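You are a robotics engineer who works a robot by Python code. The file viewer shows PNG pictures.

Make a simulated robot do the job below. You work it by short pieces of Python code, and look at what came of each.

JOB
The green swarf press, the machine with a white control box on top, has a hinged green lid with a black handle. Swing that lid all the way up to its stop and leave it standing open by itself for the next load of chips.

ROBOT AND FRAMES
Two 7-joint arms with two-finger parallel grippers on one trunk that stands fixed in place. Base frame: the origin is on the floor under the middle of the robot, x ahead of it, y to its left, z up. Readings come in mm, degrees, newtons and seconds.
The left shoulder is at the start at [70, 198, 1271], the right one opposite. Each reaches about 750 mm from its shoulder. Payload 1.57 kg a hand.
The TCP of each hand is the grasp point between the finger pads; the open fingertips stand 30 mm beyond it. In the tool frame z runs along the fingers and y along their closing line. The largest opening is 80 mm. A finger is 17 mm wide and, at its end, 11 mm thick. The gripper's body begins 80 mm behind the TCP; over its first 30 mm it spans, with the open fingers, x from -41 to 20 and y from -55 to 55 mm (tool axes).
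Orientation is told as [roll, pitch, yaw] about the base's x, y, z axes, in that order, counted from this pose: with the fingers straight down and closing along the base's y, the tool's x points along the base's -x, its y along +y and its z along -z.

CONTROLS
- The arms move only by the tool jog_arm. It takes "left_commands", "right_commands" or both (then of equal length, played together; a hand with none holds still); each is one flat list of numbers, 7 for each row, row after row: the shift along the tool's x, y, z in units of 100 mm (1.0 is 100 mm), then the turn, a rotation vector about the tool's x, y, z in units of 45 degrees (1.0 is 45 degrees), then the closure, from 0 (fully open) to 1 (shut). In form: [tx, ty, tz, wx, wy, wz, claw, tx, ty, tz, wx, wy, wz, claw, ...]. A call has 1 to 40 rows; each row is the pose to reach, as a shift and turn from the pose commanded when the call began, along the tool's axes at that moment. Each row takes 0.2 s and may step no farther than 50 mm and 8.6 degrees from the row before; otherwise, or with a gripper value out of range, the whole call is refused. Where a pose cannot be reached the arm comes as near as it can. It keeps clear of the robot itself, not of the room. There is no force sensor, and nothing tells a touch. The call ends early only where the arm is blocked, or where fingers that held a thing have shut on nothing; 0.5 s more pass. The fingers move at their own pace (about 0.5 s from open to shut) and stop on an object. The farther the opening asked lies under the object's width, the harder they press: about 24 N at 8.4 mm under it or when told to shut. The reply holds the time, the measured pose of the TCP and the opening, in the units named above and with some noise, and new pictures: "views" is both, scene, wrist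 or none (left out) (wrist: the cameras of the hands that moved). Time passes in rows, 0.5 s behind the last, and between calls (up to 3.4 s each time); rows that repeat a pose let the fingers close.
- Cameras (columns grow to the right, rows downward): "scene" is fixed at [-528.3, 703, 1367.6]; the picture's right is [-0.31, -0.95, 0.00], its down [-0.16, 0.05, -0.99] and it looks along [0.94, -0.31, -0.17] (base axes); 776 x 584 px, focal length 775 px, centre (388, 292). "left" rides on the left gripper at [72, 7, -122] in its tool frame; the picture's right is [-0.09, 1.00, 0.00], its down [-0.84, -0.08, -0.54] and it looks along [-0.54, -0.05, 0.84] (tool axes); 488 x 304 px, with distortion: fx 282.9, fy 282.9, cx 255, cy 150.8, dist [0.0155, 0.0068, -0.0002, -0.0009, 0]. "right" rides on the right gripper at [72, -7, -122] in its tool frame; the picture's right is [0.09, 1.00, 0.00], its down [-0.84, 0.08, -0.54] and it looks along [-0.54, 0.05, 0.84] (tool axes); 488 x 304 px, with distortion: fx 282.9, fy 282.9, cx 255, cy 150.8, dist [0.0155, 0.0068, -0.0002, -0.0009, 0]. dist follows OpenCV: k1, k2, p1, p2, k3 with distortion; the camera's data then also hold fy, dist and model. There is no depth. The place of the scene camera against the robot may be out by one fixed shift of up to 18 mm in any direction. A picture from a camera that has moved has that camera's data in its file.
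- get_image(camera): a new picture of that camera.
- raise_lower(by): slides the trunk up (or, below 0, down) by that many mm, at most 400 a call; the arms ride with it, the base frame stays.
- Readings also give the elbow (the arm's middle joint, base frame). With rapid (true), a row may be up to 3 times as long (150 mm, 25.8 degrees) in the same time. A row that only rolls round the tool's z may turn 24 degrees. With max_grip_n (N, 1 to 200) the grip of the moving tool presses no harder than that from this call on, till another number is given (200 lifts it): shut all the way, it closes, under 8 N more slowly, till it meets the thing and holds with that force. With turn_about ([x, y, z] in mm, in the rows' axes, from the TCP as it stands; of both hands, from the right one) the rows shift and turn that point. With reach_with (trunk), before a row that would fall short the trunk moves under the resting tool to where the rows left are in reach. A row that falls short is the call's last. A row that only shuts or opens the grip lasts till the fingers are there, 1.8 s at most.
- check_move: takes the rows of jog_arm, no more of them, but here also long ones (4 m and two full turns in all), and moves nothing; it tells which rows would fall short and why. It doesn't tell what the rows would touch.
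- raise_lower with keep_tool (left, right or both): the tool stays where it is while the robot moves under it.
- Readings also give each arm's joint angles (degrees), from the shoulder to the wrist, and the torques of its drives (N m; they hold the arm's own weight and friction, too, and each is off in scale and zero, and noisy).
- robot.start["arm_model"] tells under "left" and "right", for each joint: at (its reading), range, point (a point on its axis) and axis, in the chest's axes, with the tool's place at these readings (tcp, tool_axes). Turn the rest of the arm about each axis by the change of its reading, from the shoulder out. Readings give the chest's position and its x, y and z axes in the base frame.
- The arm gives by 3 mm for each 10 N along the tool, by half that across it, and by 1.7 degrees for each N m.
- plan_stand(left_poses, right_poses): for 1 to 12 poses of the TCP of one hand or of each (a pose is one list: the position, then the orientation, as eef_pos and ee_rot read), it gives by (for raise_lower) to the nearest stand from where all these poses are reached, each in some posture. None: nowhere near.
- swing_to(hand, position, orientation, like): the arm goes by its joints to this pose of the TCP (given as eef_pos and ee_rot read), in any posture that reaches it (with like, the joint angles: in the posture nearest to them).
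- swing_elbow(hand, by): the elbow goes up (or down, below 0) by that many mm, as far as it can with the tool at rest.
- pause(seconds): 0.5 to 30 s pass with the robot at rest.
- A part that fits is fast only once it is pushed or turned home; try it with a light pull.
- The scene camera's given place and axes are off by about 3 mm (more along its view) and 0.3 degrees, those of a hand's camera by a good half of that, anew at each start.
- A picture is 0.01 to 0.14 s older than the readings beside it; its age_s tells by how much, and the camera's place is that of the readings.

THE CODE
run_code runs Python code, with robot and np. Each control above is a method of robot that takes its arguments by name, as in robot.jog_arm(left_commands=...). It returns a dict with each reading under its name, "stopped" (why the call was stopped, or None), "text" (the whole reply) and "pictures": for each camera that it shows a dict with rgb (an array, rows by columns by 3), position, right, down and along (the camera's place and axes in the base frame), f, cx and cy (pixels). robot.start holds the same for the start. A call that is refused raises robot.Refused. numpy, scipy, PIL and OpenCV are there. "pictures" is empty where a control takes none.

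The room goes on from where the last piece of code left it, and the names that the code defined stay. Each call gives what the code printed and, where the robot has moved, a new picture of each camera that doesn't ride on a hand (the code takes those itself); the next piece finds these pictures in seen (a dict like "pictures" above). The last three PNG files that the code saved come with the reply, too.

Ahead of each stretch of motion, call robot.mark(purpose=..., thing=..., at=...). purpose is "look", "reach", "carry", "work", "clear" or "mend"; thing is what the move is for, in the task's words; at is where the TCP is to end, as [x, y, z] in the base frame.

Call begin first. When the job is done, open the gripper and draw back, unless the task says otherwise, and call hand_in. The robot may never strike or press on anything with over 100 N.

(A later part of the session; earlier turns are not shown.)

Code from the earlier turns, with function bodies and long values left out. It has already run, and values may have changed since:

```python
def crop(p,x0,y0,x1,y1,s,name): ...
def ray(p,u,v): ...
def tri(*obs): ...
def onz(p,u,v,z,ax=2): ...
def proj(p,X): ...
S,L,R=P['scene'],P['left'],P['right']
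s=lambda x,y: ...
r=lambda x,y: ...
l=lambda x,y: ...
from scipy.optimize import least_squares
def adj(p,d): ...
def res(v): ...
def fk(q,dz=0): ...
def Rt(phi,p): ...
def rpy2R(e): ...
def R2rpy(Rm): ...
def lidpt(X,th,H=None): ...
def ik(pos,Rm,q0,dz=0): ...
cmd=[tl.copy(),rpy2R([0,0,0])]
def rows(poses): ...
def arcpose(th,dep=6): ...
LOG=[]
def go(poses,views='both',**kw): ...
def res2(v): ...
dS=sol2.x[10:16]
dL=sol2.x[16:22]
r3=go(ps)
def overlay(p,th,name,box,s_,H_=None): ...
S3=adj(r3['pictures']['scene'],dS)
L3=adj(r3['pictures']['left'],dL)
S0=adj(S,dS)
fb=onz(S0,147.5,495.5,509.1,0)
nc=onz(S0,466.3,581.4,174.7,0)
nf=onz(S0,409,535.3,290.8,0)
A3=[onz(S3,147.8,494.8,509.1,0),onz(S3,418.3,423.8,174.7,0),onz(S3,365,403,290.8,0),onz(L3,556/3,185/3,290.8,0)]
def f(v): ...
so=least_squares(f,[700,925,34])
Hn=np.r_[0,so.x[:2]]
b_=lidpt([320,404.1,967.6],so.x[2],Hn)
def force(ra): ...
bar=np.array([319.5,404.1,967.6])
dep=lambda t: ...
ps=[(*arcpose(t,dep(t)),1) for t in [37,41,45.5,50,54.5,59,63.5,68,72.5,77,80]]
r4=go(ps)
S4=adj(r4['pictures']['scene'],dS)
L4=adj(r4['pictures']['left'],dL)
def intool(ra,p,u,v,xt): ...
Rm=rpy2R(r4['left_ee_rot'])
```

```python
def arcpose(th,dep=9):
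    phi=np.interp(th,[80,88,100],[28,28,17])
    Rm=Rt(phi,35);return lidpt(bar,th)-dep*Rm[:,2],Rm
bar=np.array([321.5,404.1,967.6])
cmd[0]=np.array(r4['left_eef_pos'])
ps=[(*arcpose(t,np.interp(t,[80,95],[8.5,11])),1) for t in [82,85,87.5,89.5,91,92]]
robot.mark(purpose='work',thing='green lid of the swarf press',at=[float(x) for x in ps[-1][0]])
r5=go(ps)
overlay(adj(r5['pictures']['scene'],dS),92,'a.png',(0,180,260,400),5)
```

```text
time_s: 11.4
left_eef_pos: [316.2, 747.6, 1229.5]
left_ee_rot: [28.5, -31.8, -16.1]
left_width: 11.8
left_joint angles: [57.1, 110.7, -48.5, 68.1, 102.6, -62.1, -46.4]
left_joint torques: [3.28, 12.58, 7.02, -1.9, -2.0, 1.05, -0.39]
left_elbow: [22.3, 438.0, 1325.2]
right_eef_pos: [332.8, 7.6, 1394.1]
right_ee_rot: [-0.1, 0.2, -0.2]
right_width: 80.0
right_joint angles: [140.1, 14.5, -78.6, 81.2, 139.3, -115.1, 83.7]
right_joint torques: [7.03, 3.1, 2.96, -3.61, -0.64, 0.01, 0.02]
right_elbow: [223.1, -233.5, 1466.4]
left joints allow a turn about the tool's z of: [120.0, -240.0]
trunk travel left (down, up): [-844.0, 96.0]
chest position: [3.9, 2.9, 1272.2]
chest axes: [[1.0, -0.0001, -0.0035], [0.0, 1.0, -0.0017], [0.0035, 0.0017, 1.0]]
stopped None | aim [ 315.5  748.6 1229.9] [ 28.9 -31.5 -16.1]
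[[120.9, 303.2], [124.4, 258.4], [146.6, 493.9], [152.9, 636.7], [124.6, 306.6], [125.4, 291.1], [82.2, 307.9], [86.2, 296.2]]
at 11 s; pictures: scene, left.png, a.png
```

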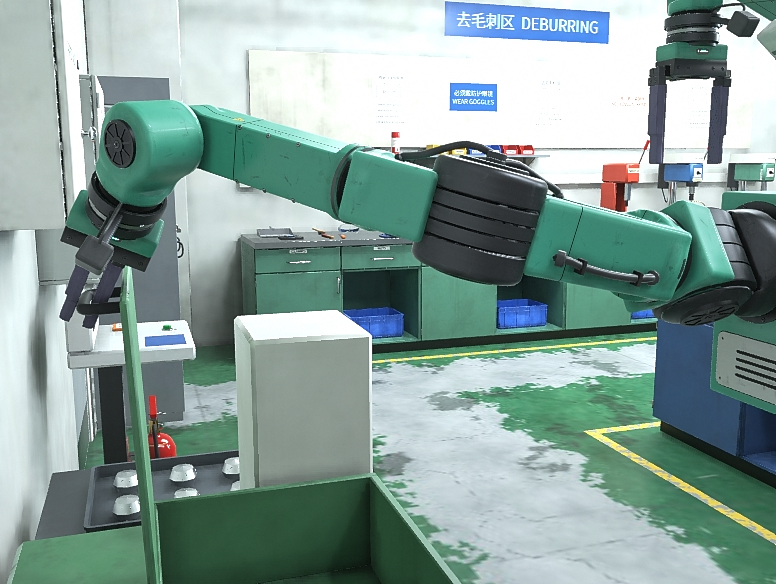

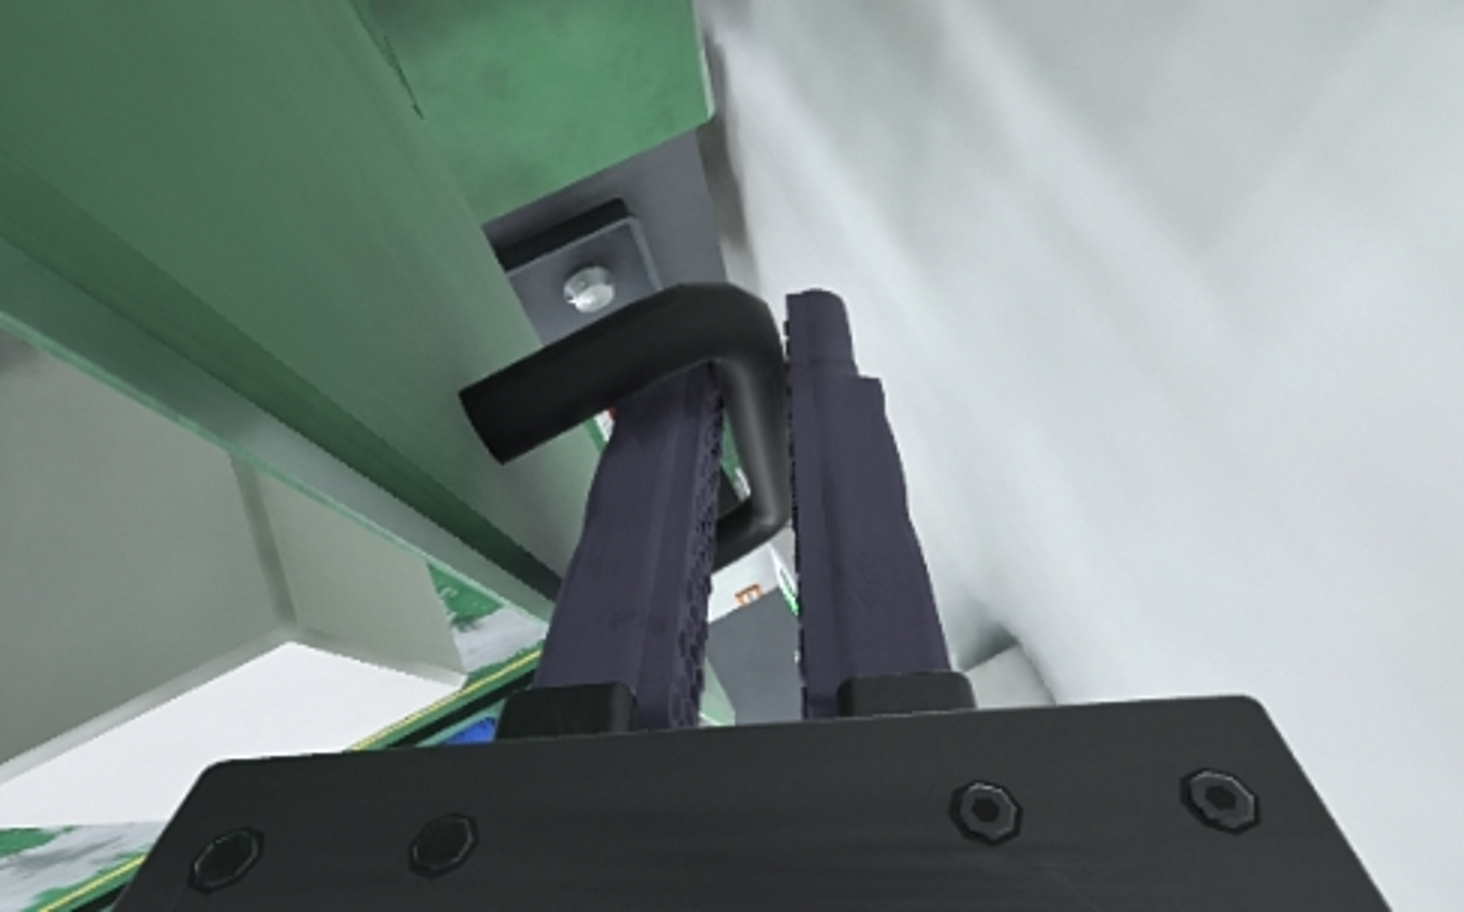

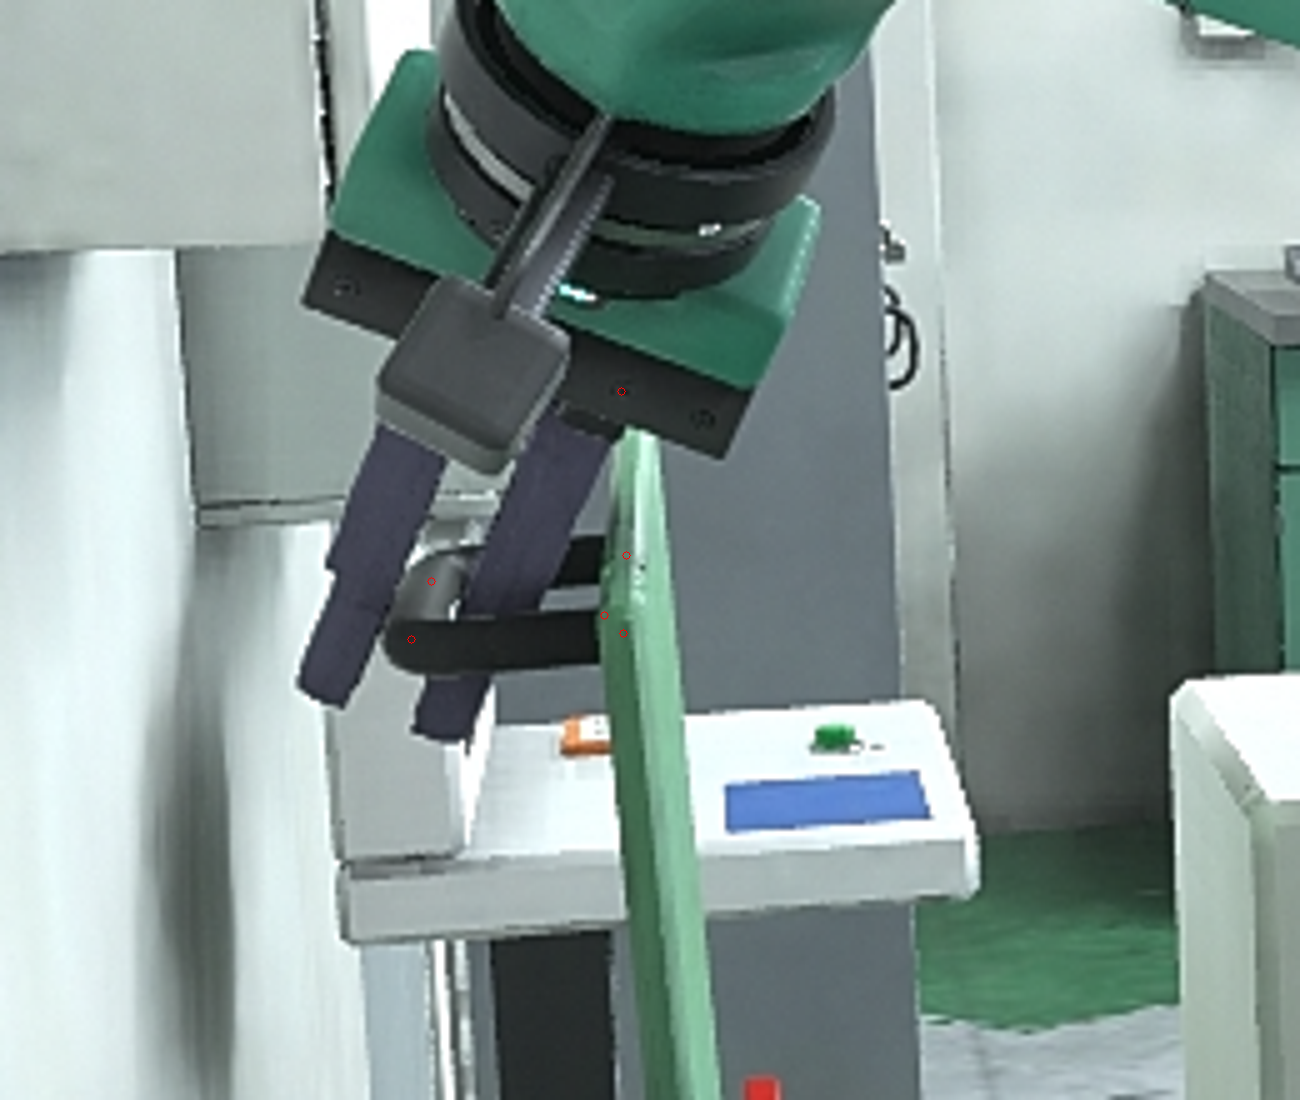

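```python
Rm=rpy2R(r5['left_ee_rot'])
for X in[[319.5,404.1,967.6],[295,380.4,926.6]]: print(X,Rm.T@(lidpt(X,92)-r5['left_eef_pos']))
def arcpose(th,dep=9,rel=118,p=35):
    Rm=Rt(rel-th,p);return lidpt(bar,th)-dep*Rm[:,2],Rm
ths=[93,94,95,96,97,98,99,100,101,102]
print(robot.check_move(left_commands=rows([(*arcpose(t,11),1) for t in ths]))['text'])
sh=np.array([71.5,199,1272])
for p in(35,40,45):
  for d_ in(11,18):
    for dz in(0,90):
        print(p,d_,dz,[round(np.linalg.norm((lambda a:a[0]-210*a[1][:,2])(arcpose(t,d_,119,p))-sh-[0,0,dz])) for t in ths])
```

```text
[319.5, 404.1, 967.6] [2.3 1.2 8.9]
[295, 380.4, 926.6] [ -0.4 -25.4 -37.2]
left hand would fall short: row 6, 7, 8, 9, 10 (row 6: the arm is stretched; short by 4.0 mm and 1.0 degrees; no clear posture reaches the last pose from here; it does with the tool turned by [25.0, -5.0, 17.0] degrees about the base axes; with reach_with the robot looks for a place from which the rows are in reach)
35 11 0 [507, 515, 522, 530, 537, 545, 552, 560, 567, 575]
35 11 90 [495, 503, 510, 518, 526, 534, 541, 549, 557, 565]
35 18 0 [505, 513, 520, 528, 536, 543, 551, 558, 566, 574]
35 18 90 [492, 500, 508, 515, 523, 531, 539, 547, 555, 562]
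40 11 0 [506, 514, 521, 529, 536, 544, 551, 558, 566, 573]
40 11 90 [496, 504, 511, 519, 527, 534, 542, 549, 557, 565]
40 18 0 [504, 512, 519, 527, 534, 542, 549, 557, 564, 572]
40 18 90 [493, 501, 508, 516, 524, 532, 539, 547, 555, 562]
45 11 0 [507, 514, 521, 529, 536, 543, 551, 558, 565, 572]
45 11 90 [499, 506, 514, 521, 529, 536, 543, 551, 558, 566]
45 18 0 [504, 512, 519, 527, 534, 542, 549, 556, 564, 571]
45 18 90 [496, 503, 511, 518, 526, 533, 541, 548, 556, 564]
at 11 s; pictures: scene
```

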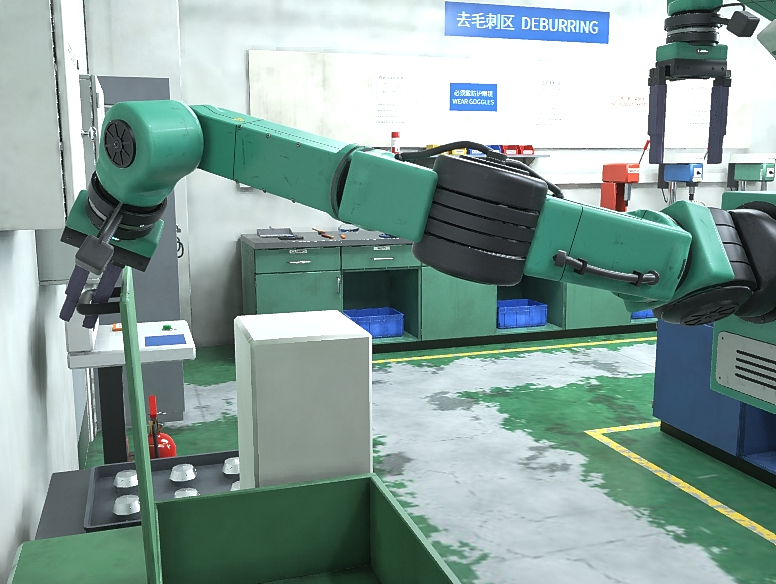

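```python
cmd[0]=0.5*(cmd[0]+np.array(r5['left_eef_pos']))
ps=[(*arcpose(t,11,117),1) for t in [93.2,94.5,95.7,96.5]]
ps.append((ps[-1][0],ps[-1][1],1-17.5/80))
robot.mark(purpose='work',thing='green lid of the swarf press',at=[float(x) for x in ps[-1][0]])
r6=go(ps)
overlay(adj(r6['pictures']['scene'],dS),96.5,'a.png',(0,180,260,400),5)
```

```text
time_s: 13.2
left_eef_pos: [313.4, 774.6, 1225.5]
left_ee_rot: [24.4, -32.6, -13.8]
left_width: 18.0
left_joint angles: [65.4, 85.5, -15.2, 41.6, 66.1, -83.5, -59.4]
left_joint torques: [3.22, 6.85, 3.19, 4.22, -0.32, 0.37, -0.1]
left_elbow: [104.9, 447.8, 1287.4]
right_eef_pos: [332.3, 8.5, 1393.7]
right_ee_rot: [-0.2, 0.2, -0.1]
right_width: 80.0
right_joint angles: [140.0, 14.3, -78.6, 80.9, 139.2, -115.3, 83.5]
right_joint torques: [7.58, 3.4, 3.35, -3.25, -0.56, 0.04, 0.05]
right_elbow: [221.7, -236.4, 1463.4]
left joints allow a turn about the tool's z of: [110.0, -240.0]
trunk travel left (down, up): [-844.0, 96.0]
chest position: [3.5, 3.6, 1270.8]
chest axes: [[1.0, 0.0, -0.0025], [0.0, 1.0, -0.0029], [0.0025, 0.0029, 1.0]]
stopped None | aim [ 315.2  772.  1225.6] [ 24.5 -32.5 -13.8]
[[90.1, 306.9], [103.5, 260.6], [146.5, 493.9], [152.8, 636.7], [100.3, 309.6], [103.7, 293.7], [58.0, 314.0], [64.0, 301.8]]
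at 13 s; pictures: scene, left.png, a.png
```

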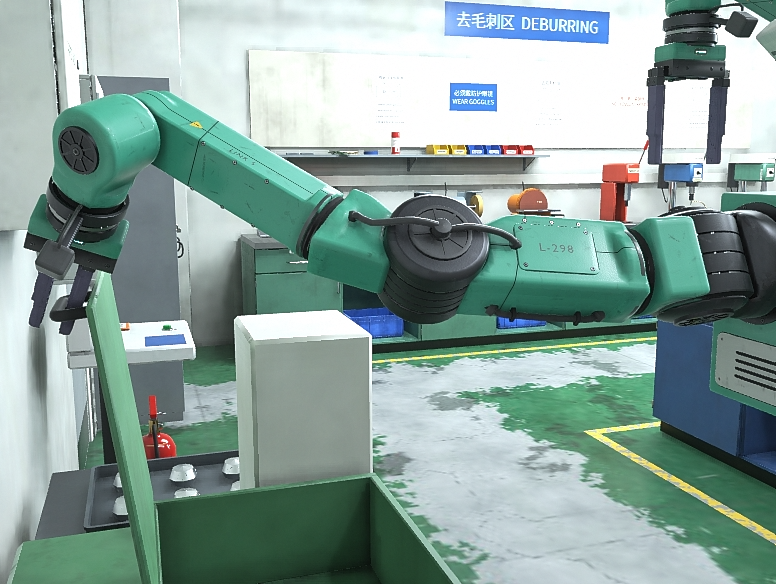

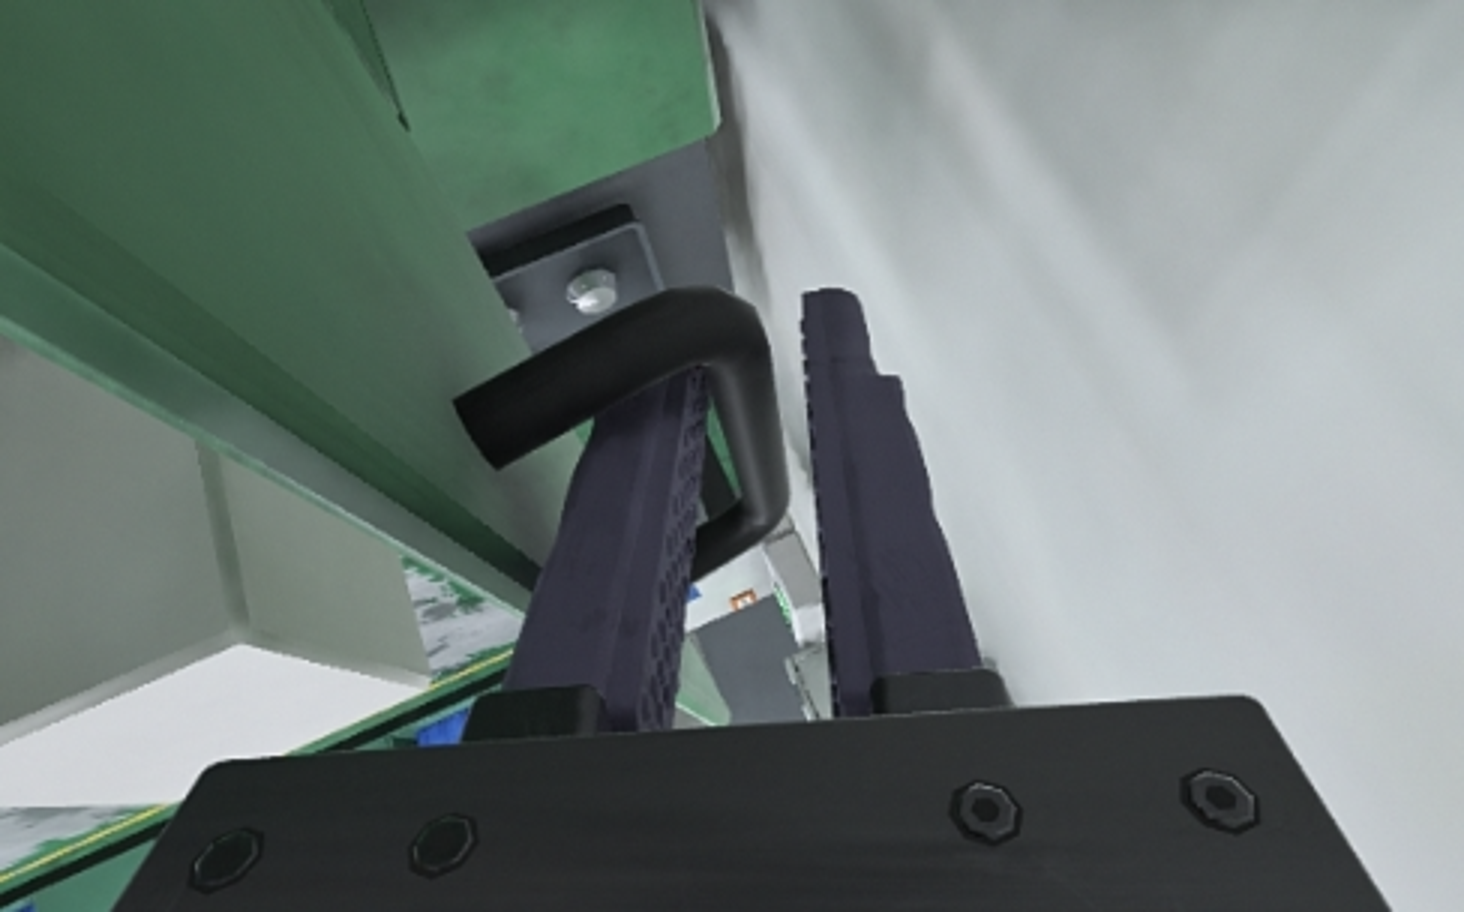

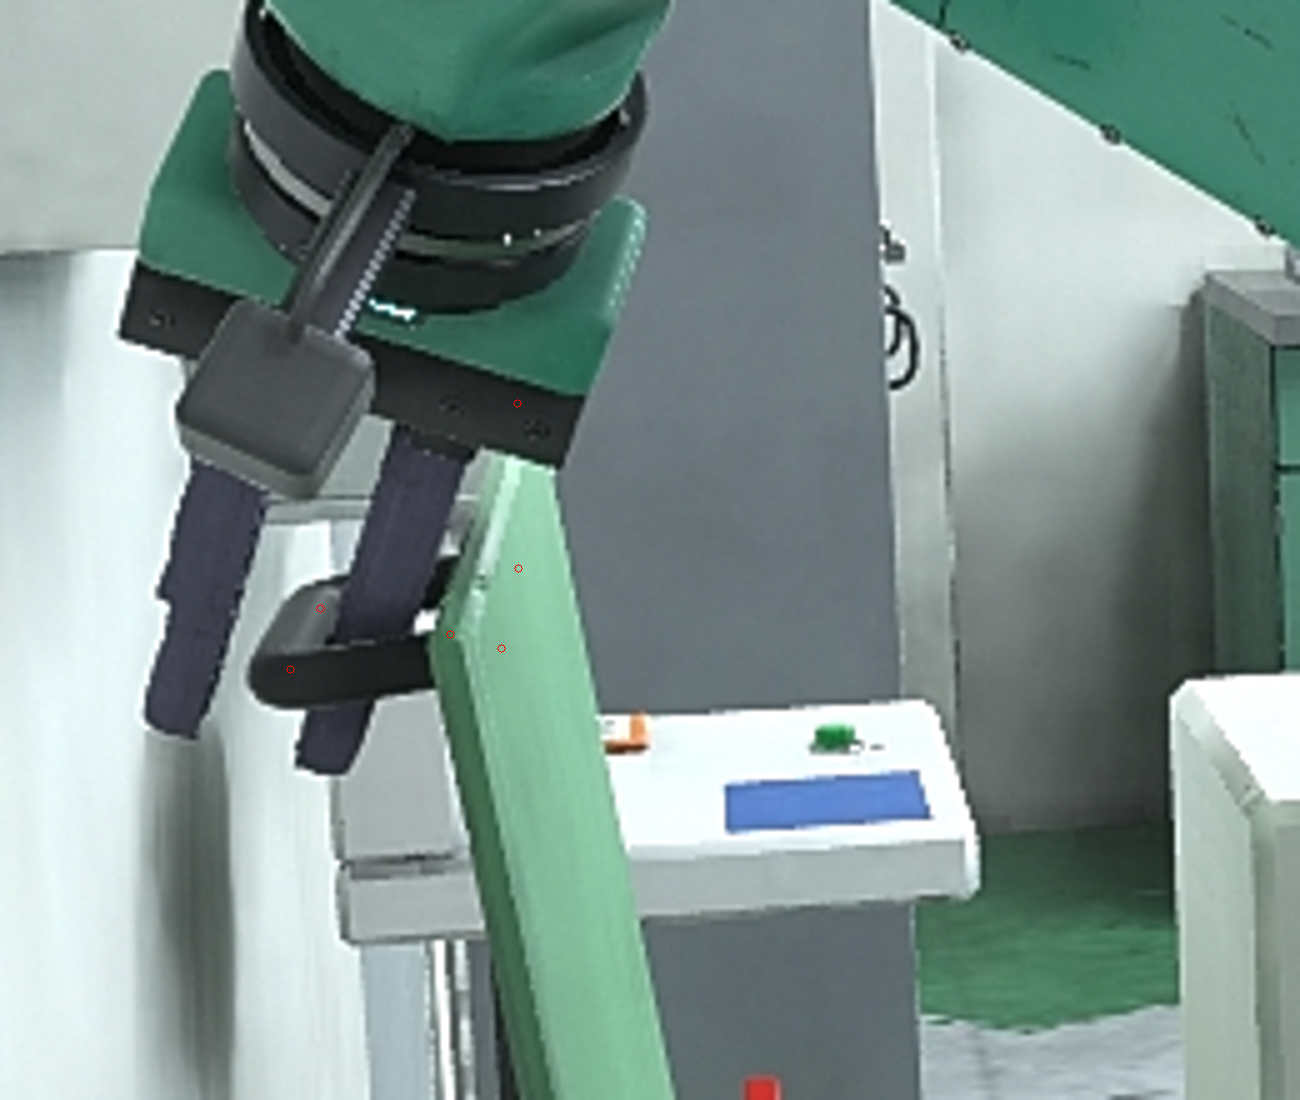

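```python
E0=np.array([296,380.4,926.6])
Rm=rpy2R(r6['left_ee_rot']);print(Rm.T@(lidpt(E0,96.9)-r6['left_eef_pos']))
def edgepose(th,rel,ze,lat,p=35):
    Rm=Rt(rel-th,p);return lidpt(E0,th)-Rm@np.array([-2,lat,ze]),Rm
cmd[0]=np.array(r6['left_eef_pos']);c_=1-17.5/80
key=[(96.9,117,-28,-25.5),(96.9,118,-14,-25.5),(97,121,-2,-25),(97.2,126,5,-22.5),(97.8,131,9,-21.5),(98.8,134.5,11,-21),(100,136,11,-21),(101,137,11,-21)]
ps=[(*edgepose(*k),c_) for k in key]
more=[(*edgepose(t,np.interp(t,[101,115],[137,152]),11,-21),c_) for t in(103,105,107,109,111,113,115)]
print(robot.check_move(left_commands=rows(ps+more))['text'])
# clearance of the fingertips to the bar if the lid stays at 96.9
for pos,Rm,_ in ps:
    tips=np.array([pos+Rm@[x,y,z] for x in(-8.5,8.5) for y in(-20,-15,-9,9,15,20) for z in np.arange(-10,31,2)])
    print(pos,round(np.linalg.norm((tips-lidpt(bar,96.9))[:,1:],axis=1).min()-6,1),round(np.linalg.norm(pos-210*Rm[:,2]-sh)))
```

```text
[ -3.4 -26.3 -35.1]
left hand would fall short: row 14, 15 (row 14: the arm is stretched; short by 10.0 mm and 0.0 degrees; no clear posture reaches the last pose from here; it does with the tool turned by [17.0, 10.0, 22.0] degrees about the base axes; with reach_with the robot looks for a place from which the rows are in reach)
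[ 310.4  771.5 1231.2] 2.8 541
[ 302.4  767.6 1242.5] 2.6 535
[ 295.5  763.8 1252.7] 5.0 524
[ 291.5  759.3 1258.3] 10.3 507
[ 289.2  758.9 1261.4] 12.0 494
[ 288.1  762.3 1262.3] 10.3 490
[ 288.1  768.8 1261.3] 5.6 495
[ 288.1  774.3 1260.3] 2.2 500
at 13 s; pictures: scene
```

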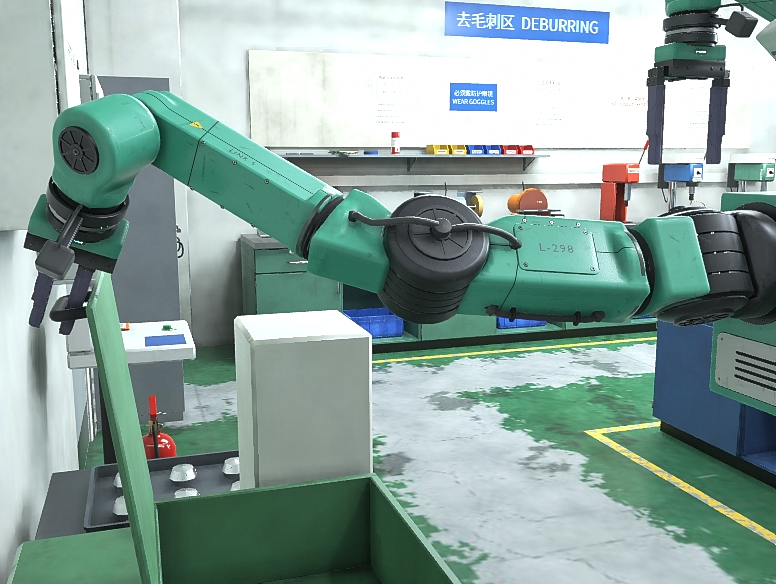

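```python
key=[(96.9,117.3,-28,-26.3),(96.9,118,-14,-26),(97,121,-2,-25),(97.2,126,5,-22.5),(97.8,131,9,-21.5),(98.8,134.5,11,-21),(100,137,11.5,-21)]
ps=[(*edgepose(*k),c_) for k in key]
robot.mark(purpose='work',thing='green lid of the swarf press',at=[float(x) for x in ps[-1][0]])
r7=go(ps)
overlay(adj(r7['pictures']['scene'],dS),100,'a.png',(0,180,260,400),5)
```

```text
time_s: 15.1
left_eef_pos: [287.2, 767.7, 1262.0]
left_ee_rot: [42.5, -27.3, -23.0]
left_width: 18.0
left_joint angles: [37.1, 66.0, 46.0, 68.9, 27.4, -93.8, -70.5]
left_joint torques: [3.55, 10.96, 0.44, 4.9, -0.35, 0.52, -0.05]
left_elbow: [137.1, 435.5, 1215.0]
right_eef_pos: [331.7, 7.3, 1394.8]
right_ee_rot: [-0.1, 0.1, -0.1]
right_width: 80.0
right_joint angles: [139.6, 14.3, -78.1, 80.9, 138.8, -115.5, 83.8]
right_joint torques: [7.22, 3.55, 2.95, -3.19, -0.59, 0.01, 0.03]
right_elbow: [229.3, -235.9, 1463.2]
left joints allow a turn about the tool's z of: [110.0, -270.0]
trunk travel left (down, up): [-844.0, 96.0]
chest position: [2.0, 4.6, 1270.4]
chest axes: [[1.0, 0.0001, -0.0018], [-0.0001, 1.0, -0.0023], [0.0018, 0.0023, 1.0]]
stopped None | aim [ 287.8  768.3 1261.8] [ 42.6 -27.3 -22.9]
[[66.0, 311.5], [87.2, 263.4], [146.4, 494.0], [152.7, 636.8], [81.3, 313.2], [86.8, 296.8], [39.4, 320.0], [46.9, 307.2]]
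at 15 s; pictures: scene, left.png, a.png
```

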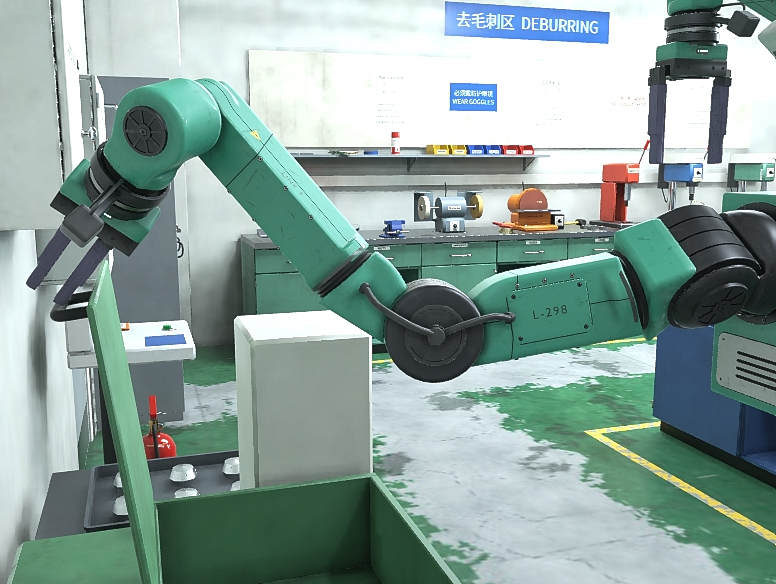

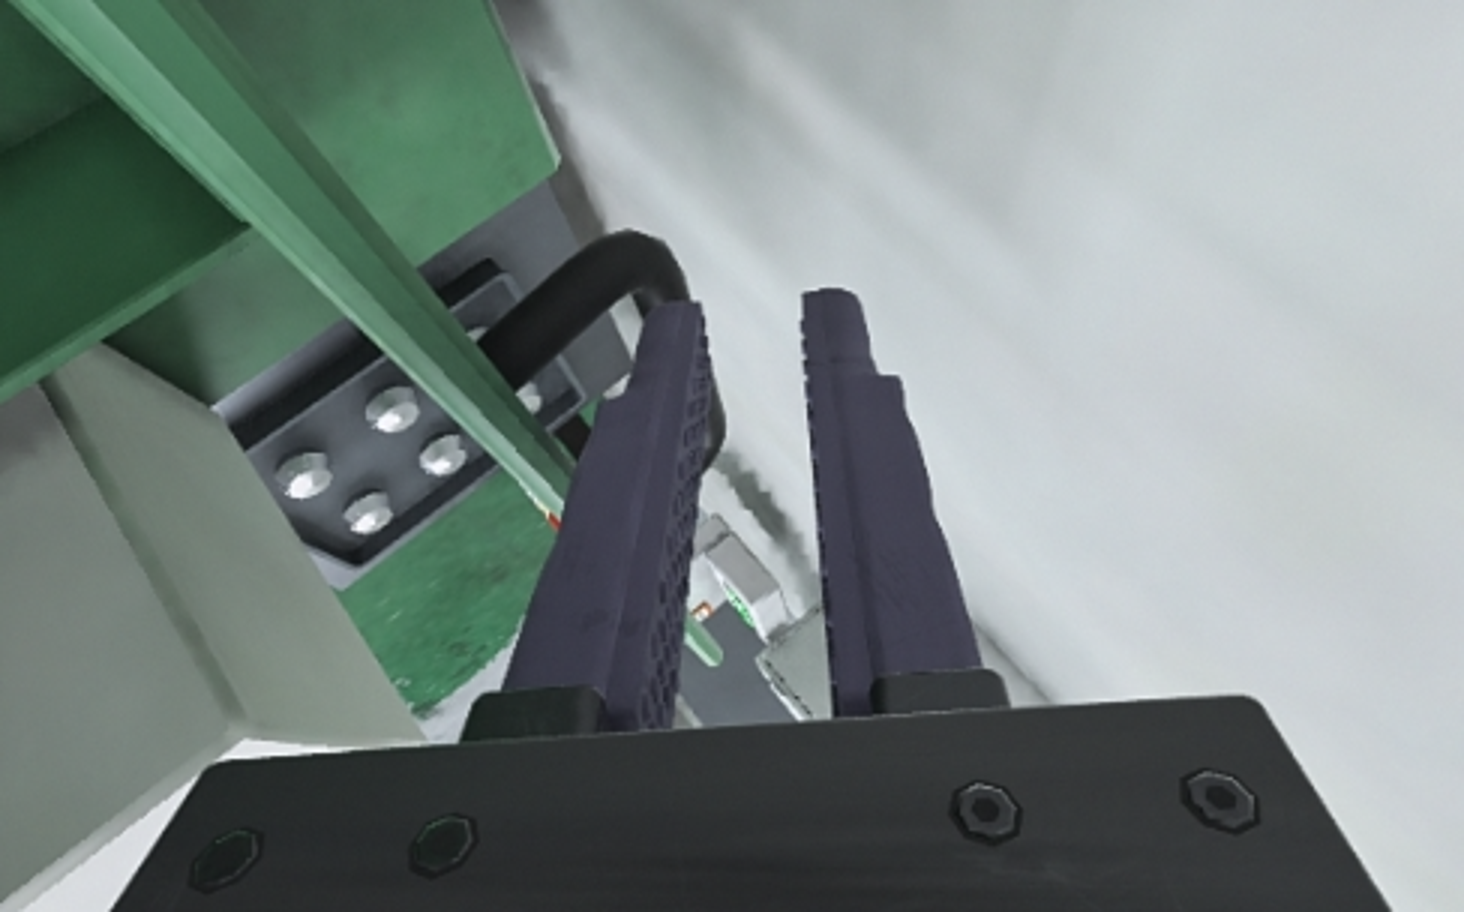

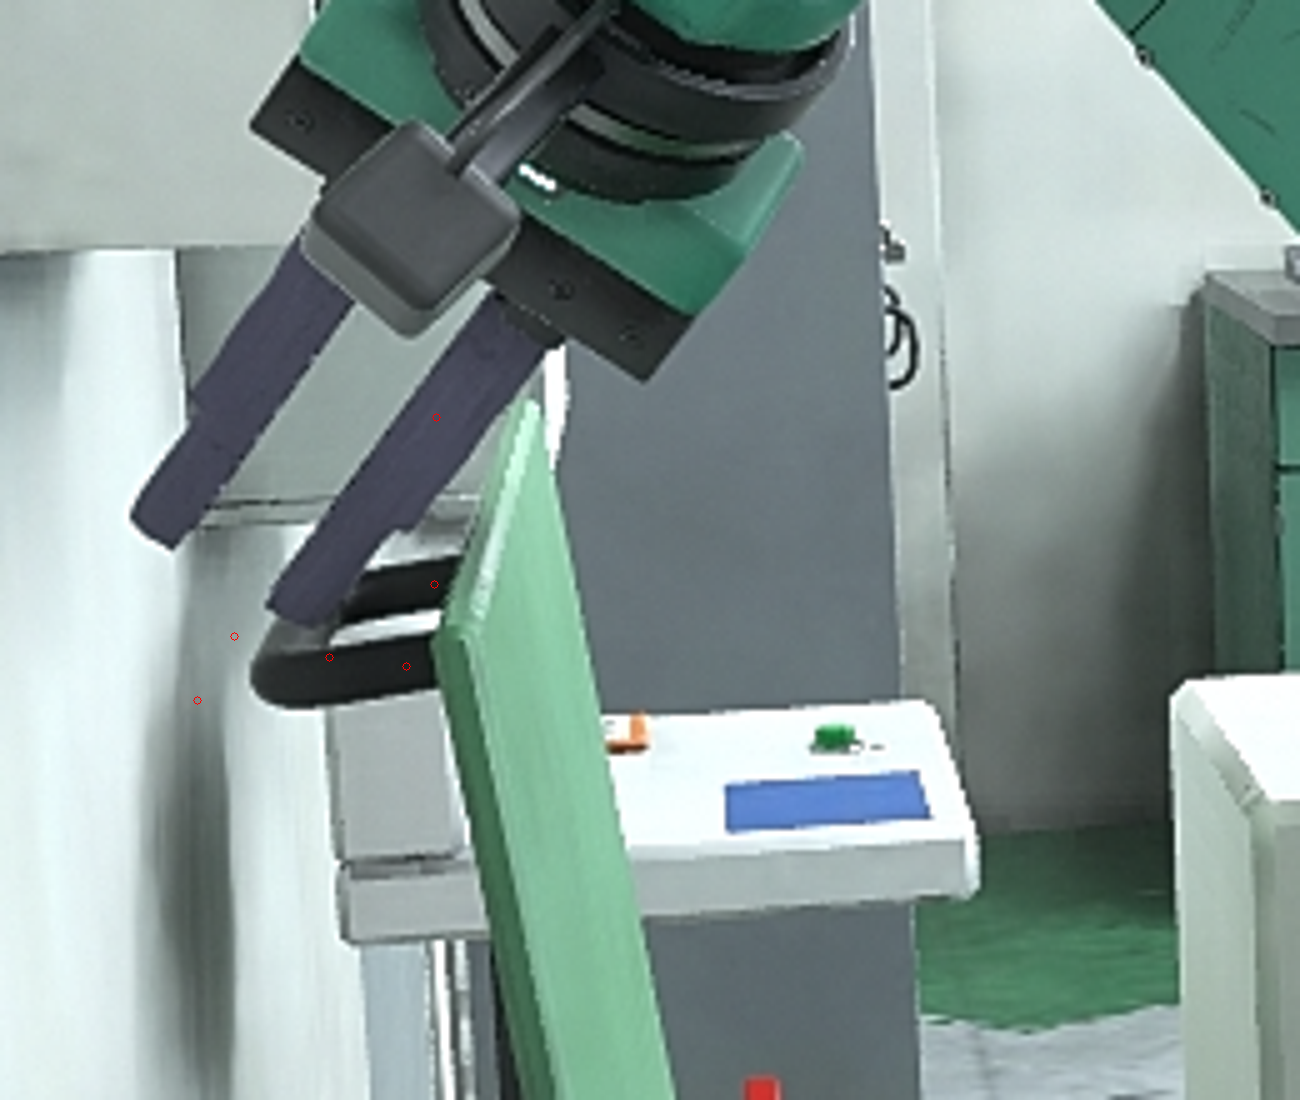

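```python
from scipy.ndimage import map_coordinates
def lidangle(pic):
    p=adj(pic,dS);im=pic['rgb'].astype(float);G=im[...,1]-0.5*(im[...,0]+im[...,2])
    best=[]
    ys=np.linspace(430,620,40)
    for th in np.arange(90,125,0.05):
        uv=proj(p,lidpt(np.c_[np.full(40,174.7),ys,np.full(40,926.6)],th))-0.5
        ok=(uv[:,0]>3)&(uv[:,1]<520);uv=uv[ok]
        f=lambda d:map_coordinates(G,[uv[:,1],uv[:,0]+d],order=1)
        best.append((np.mean(f(1)+f(2.5)-f(-1)-f(-2.5)),th))
    b=max(best);return round(b[1],2),round(b[0],1)
for r_ in(r5,r6,r7):print(lidangle(r_['pictures']['scene']))
print(lidangle(robot.get_image(camera='scene')['pictures']['scene']))
S5=adj(r5['pictures']['scene'],dS);print('thickness',onz(S5,600/5,180+620/5,174.7,0),onz(S5,645/5,180+620/5,174.7,0))
def tippose(th,n,rho,al,w,p=35,x=305):
    Rm=Rt(90+al-th,p);return lidpt([x,380.4-rho,926.6+n],th)-Rm@np.array([8.5,-w/2,30]),Rm,1-w/80
Rm=rpy2R(r7['left_ee_rot']);T=np.array(r7['left_eef_pos'])+Rm@[8.5,-9,30];print(lidpt(T,-96.8)-[0,380.4,926.6])
key=[(96.8,26,8,42,19),(96.8,9,17,44,22),(96.8,-9,16,45,27),(96.8,-21,3,45,33),(96.8,-20,-17,45,36),(96.8,-13,-31,45,36),(97.6,-9,-32,45,36),(98.6,-9,-32,45,36)]
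ps=[tippose(*k) for k in key]
more=[tippose(t,-9,-32,np.interp(t,[100,110,115],[45,52,58]),36) for t in(100,103,105,107,109,111,113,115)]
print(robot.check_move(left_commands=rows(ps+more))['text'])
prev=(np.array(r7['left_eef_pos']),Rm,c_)
for cur in ps:
    out=[]
    for a in(.5,1):
        pos=prev[0]*(1-a)+cur[0]*a;Rm_=prev[1]*(1-a)+cur[1]*a;w=80*(1-prev[2]*(1-a)-cur[2]*a)
        for sg in(-1,1):
            pts=np.array([pos+Rm_@[x,sg*(w/2+y),z] for x in(-8.5,8.5) for z in np.arange(-40,31,2) for y in((0,5,11) if z>-4 else (0,15))])
            q_=lidpt(pts,-96.8);rho=380.4-q_[:,1];n_=q_[:,2]-926.6
            out.append(round(np.hypot(np.maximum(rho,0),np.maximum(np.abs(n_+4.5)-4.5,0)).min(),1))
    print(cur[0],out);prev=cur
```

```text
(np.float64(92.15), np.float64(32.0))
(np.float64(97.15), np.float64(37.2))
(np.float64(97.05), np.float64(38.4))
(np.float64(97.05), np.float64(38.7))
thickness [ 174.7  712.7 1246.6] [ 174.7  705.3 1246.2]
[297.5   7.4  40.5]
every row is in reach
[ 294.8  756.3 1279.6] [np.float64(11.2), np.float64(43.0), np.float64(13.7), np.float64(43.7)]
[ 294.8  740.7 1291.1] [np.float64(10.3), np.float64(41.8), np.float64(9.4), np.float64(40.7)]
[ 294.8  724.1 1293.6] [np.float64(8.8), np.float64(37.9), np.float64(11.3), np.float64(36.5)]
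[ 294.8  713.  1284. ] [np.float64(11.2), np.float64(31.3), np.float64(12.4), np.float64(26.4)]
[ 294.8  712.8 1264.9] [np.float64(11.5), np.float64(17.8), np.float64(11.0), np.float64(10.1)]
[ 294.8  718.1 1250.2] [np.float64(7.5), np.float64(7.4), np.float64(4.0), np.float64(4.9)]
[ 294.8  726.5 1248.4] [np.float64(0.0), np.float64(7.5), np.float64(0.0), np.float64(10.2)]
[ 294.8  732.1 1247.9] [np.float64(0.0), np.float64(12.2), np.float64(0.0), np.float64(14.2)]
at 15 s; pictures: scene
```

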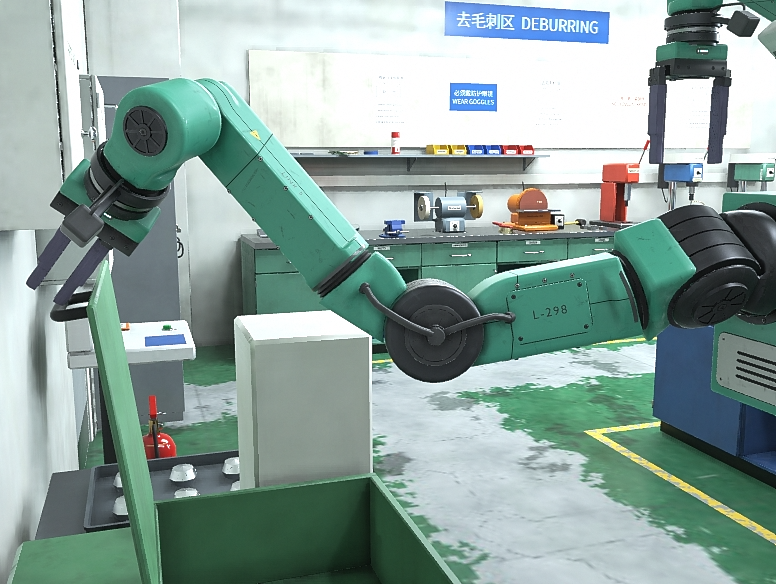

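```python
key=[(97,28,7,45,19),(97,9,17,45,22),(97,-9,16,45,27),(97,-20,3,45,33),(97,-19,-17,45,36),(97,-12,-31,45,36),(97.6,-8,-32,45,36),(98.6,-8,-32,45,36)]
ps=[tippose(*k,x=298) for k in key]
cmd[0]=0.5*(cmd[0]+np.array(r7['left_eef_pos']))
robot.mark(purpose='work',thing='green lid of the swarf press',at=[float(x) for x in ps[-1][0]])
r8=go(ps)
print(lidangle(r8['pictures']['scene']))
overlay(adj(r8['pictures']['scene'],dS),98.6,'a.png',(0,180,260,400),5)
```

```text
time_s: 17.2
left_eef_pos: [286.5, 731.4, 1249.3]
left_ee_rot: [41.4, -27.6, -22.5]
left_width: 36.0
left_joint angles: [33.8, 57.2, 52.3, 82.4, 22.4, -100.8, -69.4]
left_joint torques: [4.08, 11.0, 0.16, 4.25, -0.73, 0.84, -0.12]
left_elbow: [145.9, 420.3, 1184.9]
right_eef_pos: [331.3, 6.2, 1395.0]
right_ee_rot: [-0.1, 0.1, -0.1]
right_width: 80.0
right_joint angles: [139.7, 14.1, -78.1, 80.8, 138.8, -115.5, 83.9]
right_joint torques: [7.39, 2.47, 3.01, -3.83, -0.62, 0.01, 0.04]
right_elbow: [227.7, -232.6, 1465.7]
left joints allow a turn about the tool's z of: [120.0, -280.0]
trunk travel left (down, up): [-844.0, 96.0]
chest position: [2.3, 1.2, 1271.4]
chest axes: [[1.0, -0.0002, -0.0019], [0.0002, 1.0, -0.0011], [0.0019, 0.0011, 1.0]]
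stopped None | aim [ 287.8  733.1 1247.8] [ 42.  -27.5 -22.6]
(np.float64(98.35), np.float64(37.3))
[[75.6, 309.5], [93.7, 262.2], [146.5, 493.9], [152.7, 636.7], [88.9, 311.6], [93.6, 295.4], [46.8, 317.5], [53.7, 304.9]]
at 17 s; pictures: scene, left.png, a.png
```

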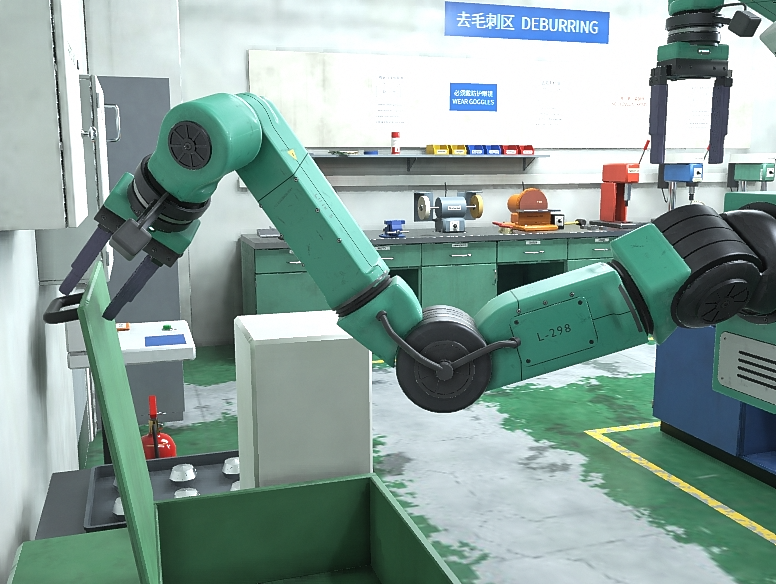

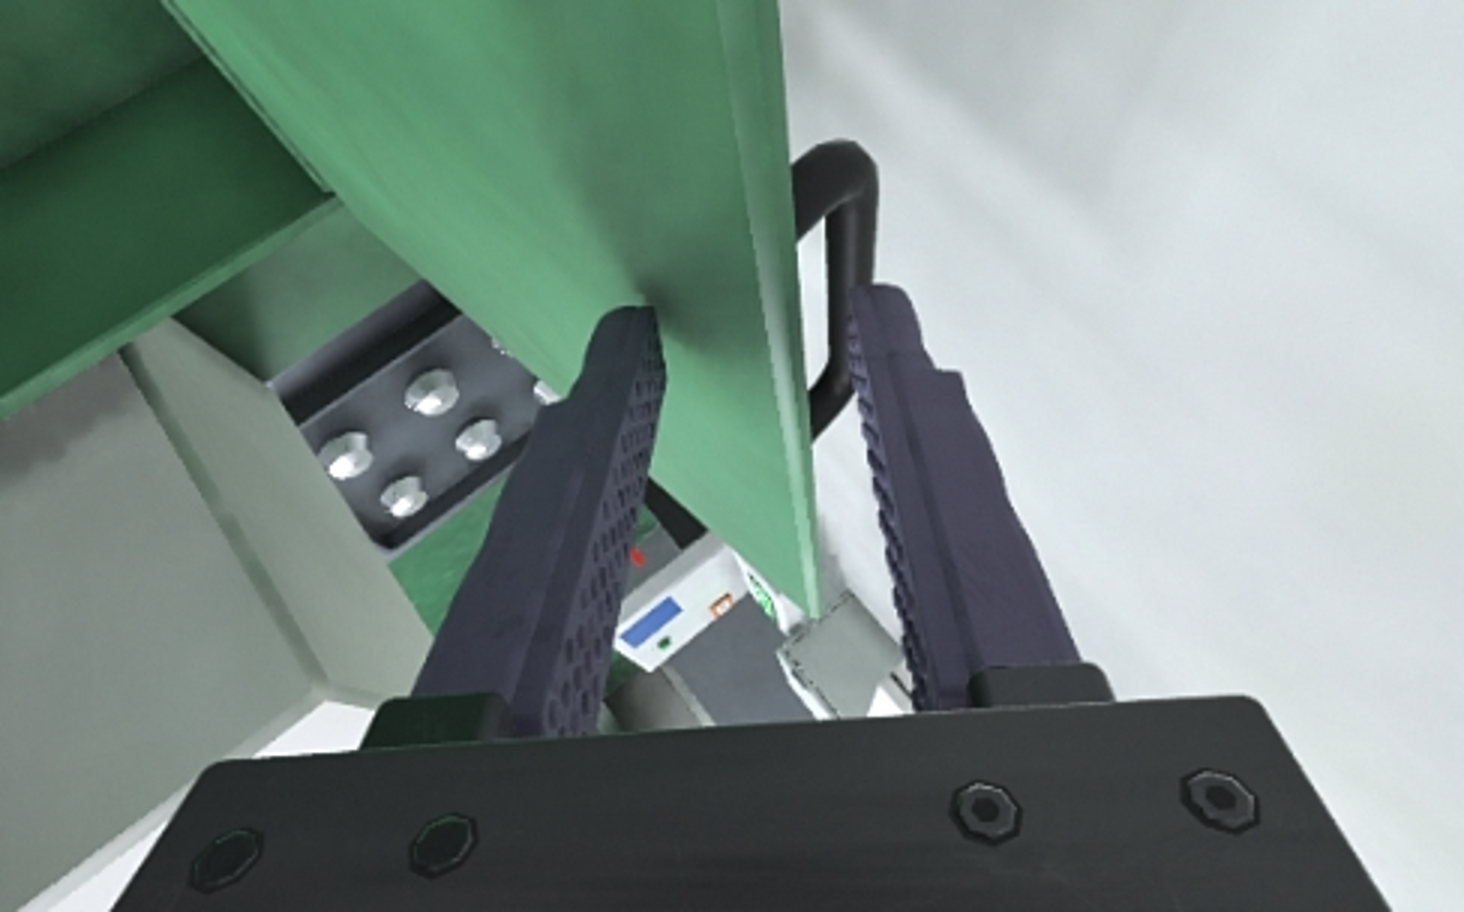

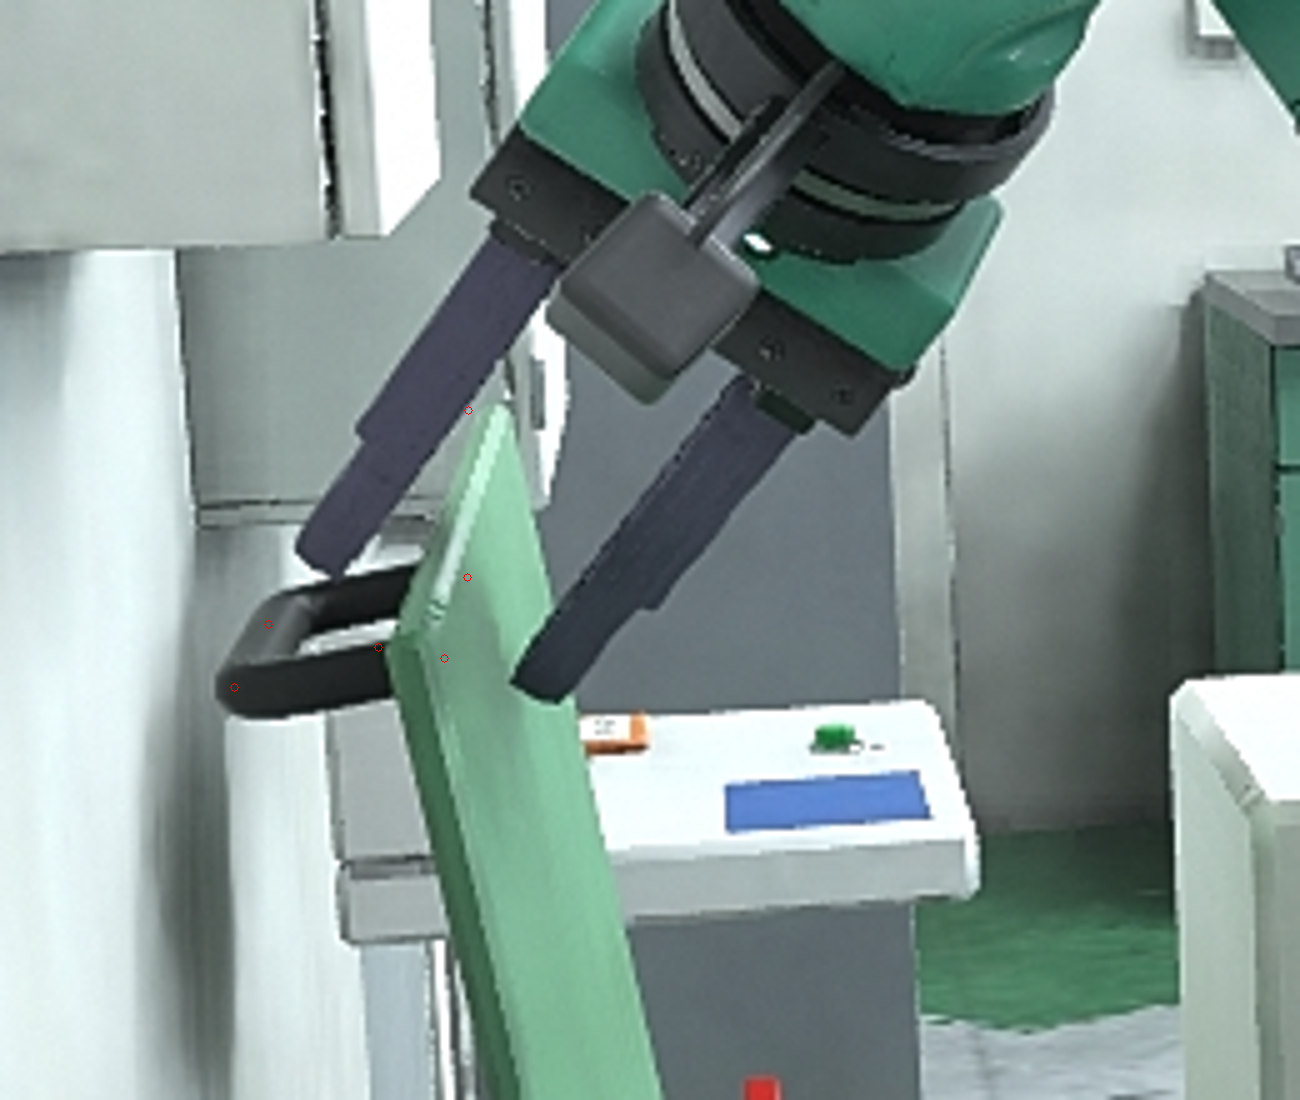

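```python
al=lambda t:np.interp(t,[100,110,115],[45,52,58])
th=98.6
robot.mark(purpose='work',thing='green lid of the swarf press',at=[float(x) for x in tippose(105.8,-8,-32,al(105.8),36,x=298)[0]])
for t in[101.1,103.4,105.8]:
    ps=[tippose(u,-8,-32,al(u),36,x=298) for u in((th+t)/2,t)]
    rr=robot.jog_arm(left_commands=rows(ps),views='both');LOG.append(rr)
    a=lidangle(rr['pictures']['scene'])
    print(t,a,rr['stopped'],np.array(rr['left_eef_pos'])-ps[-1][0],rr['left_width'],rr['left_joint torques'],rr['left_joint angles'])
    if rr['stopped']: print(rr['text']);break
    cmd[0],cmd[1]=ps[-1][0],ps[-1][1];th=t
    if abs(t-a[0])>0.65: break
crop(rr['pictures']['left'],0,0,488,304,3,'left.png')
overlay(adj(rr['pictures']['scene'],dS),a[0],'a.png',(0,180,260,400),5)
```

```text
101.1 (np.float64(99.95), np.float64(29.4)) None [-0.8 -6.1  2. ] 37.3 [4.02, 12.63, 0.6, 3.9, -1.34, 1.68, -0.2] [35.1, 60.6, 50.6, 75.9, 24.7, -99.1, -69.4]
[[66.3, 311.4], [87.5, 263.4], [146.4, 494.0], [152.7, 636.8], [81.6, 313.2], [87.1, 296.8], [39.7, 319.9], [47.2, 307.2]]
at 18 s; pictures: scene, left.png, a.png
```

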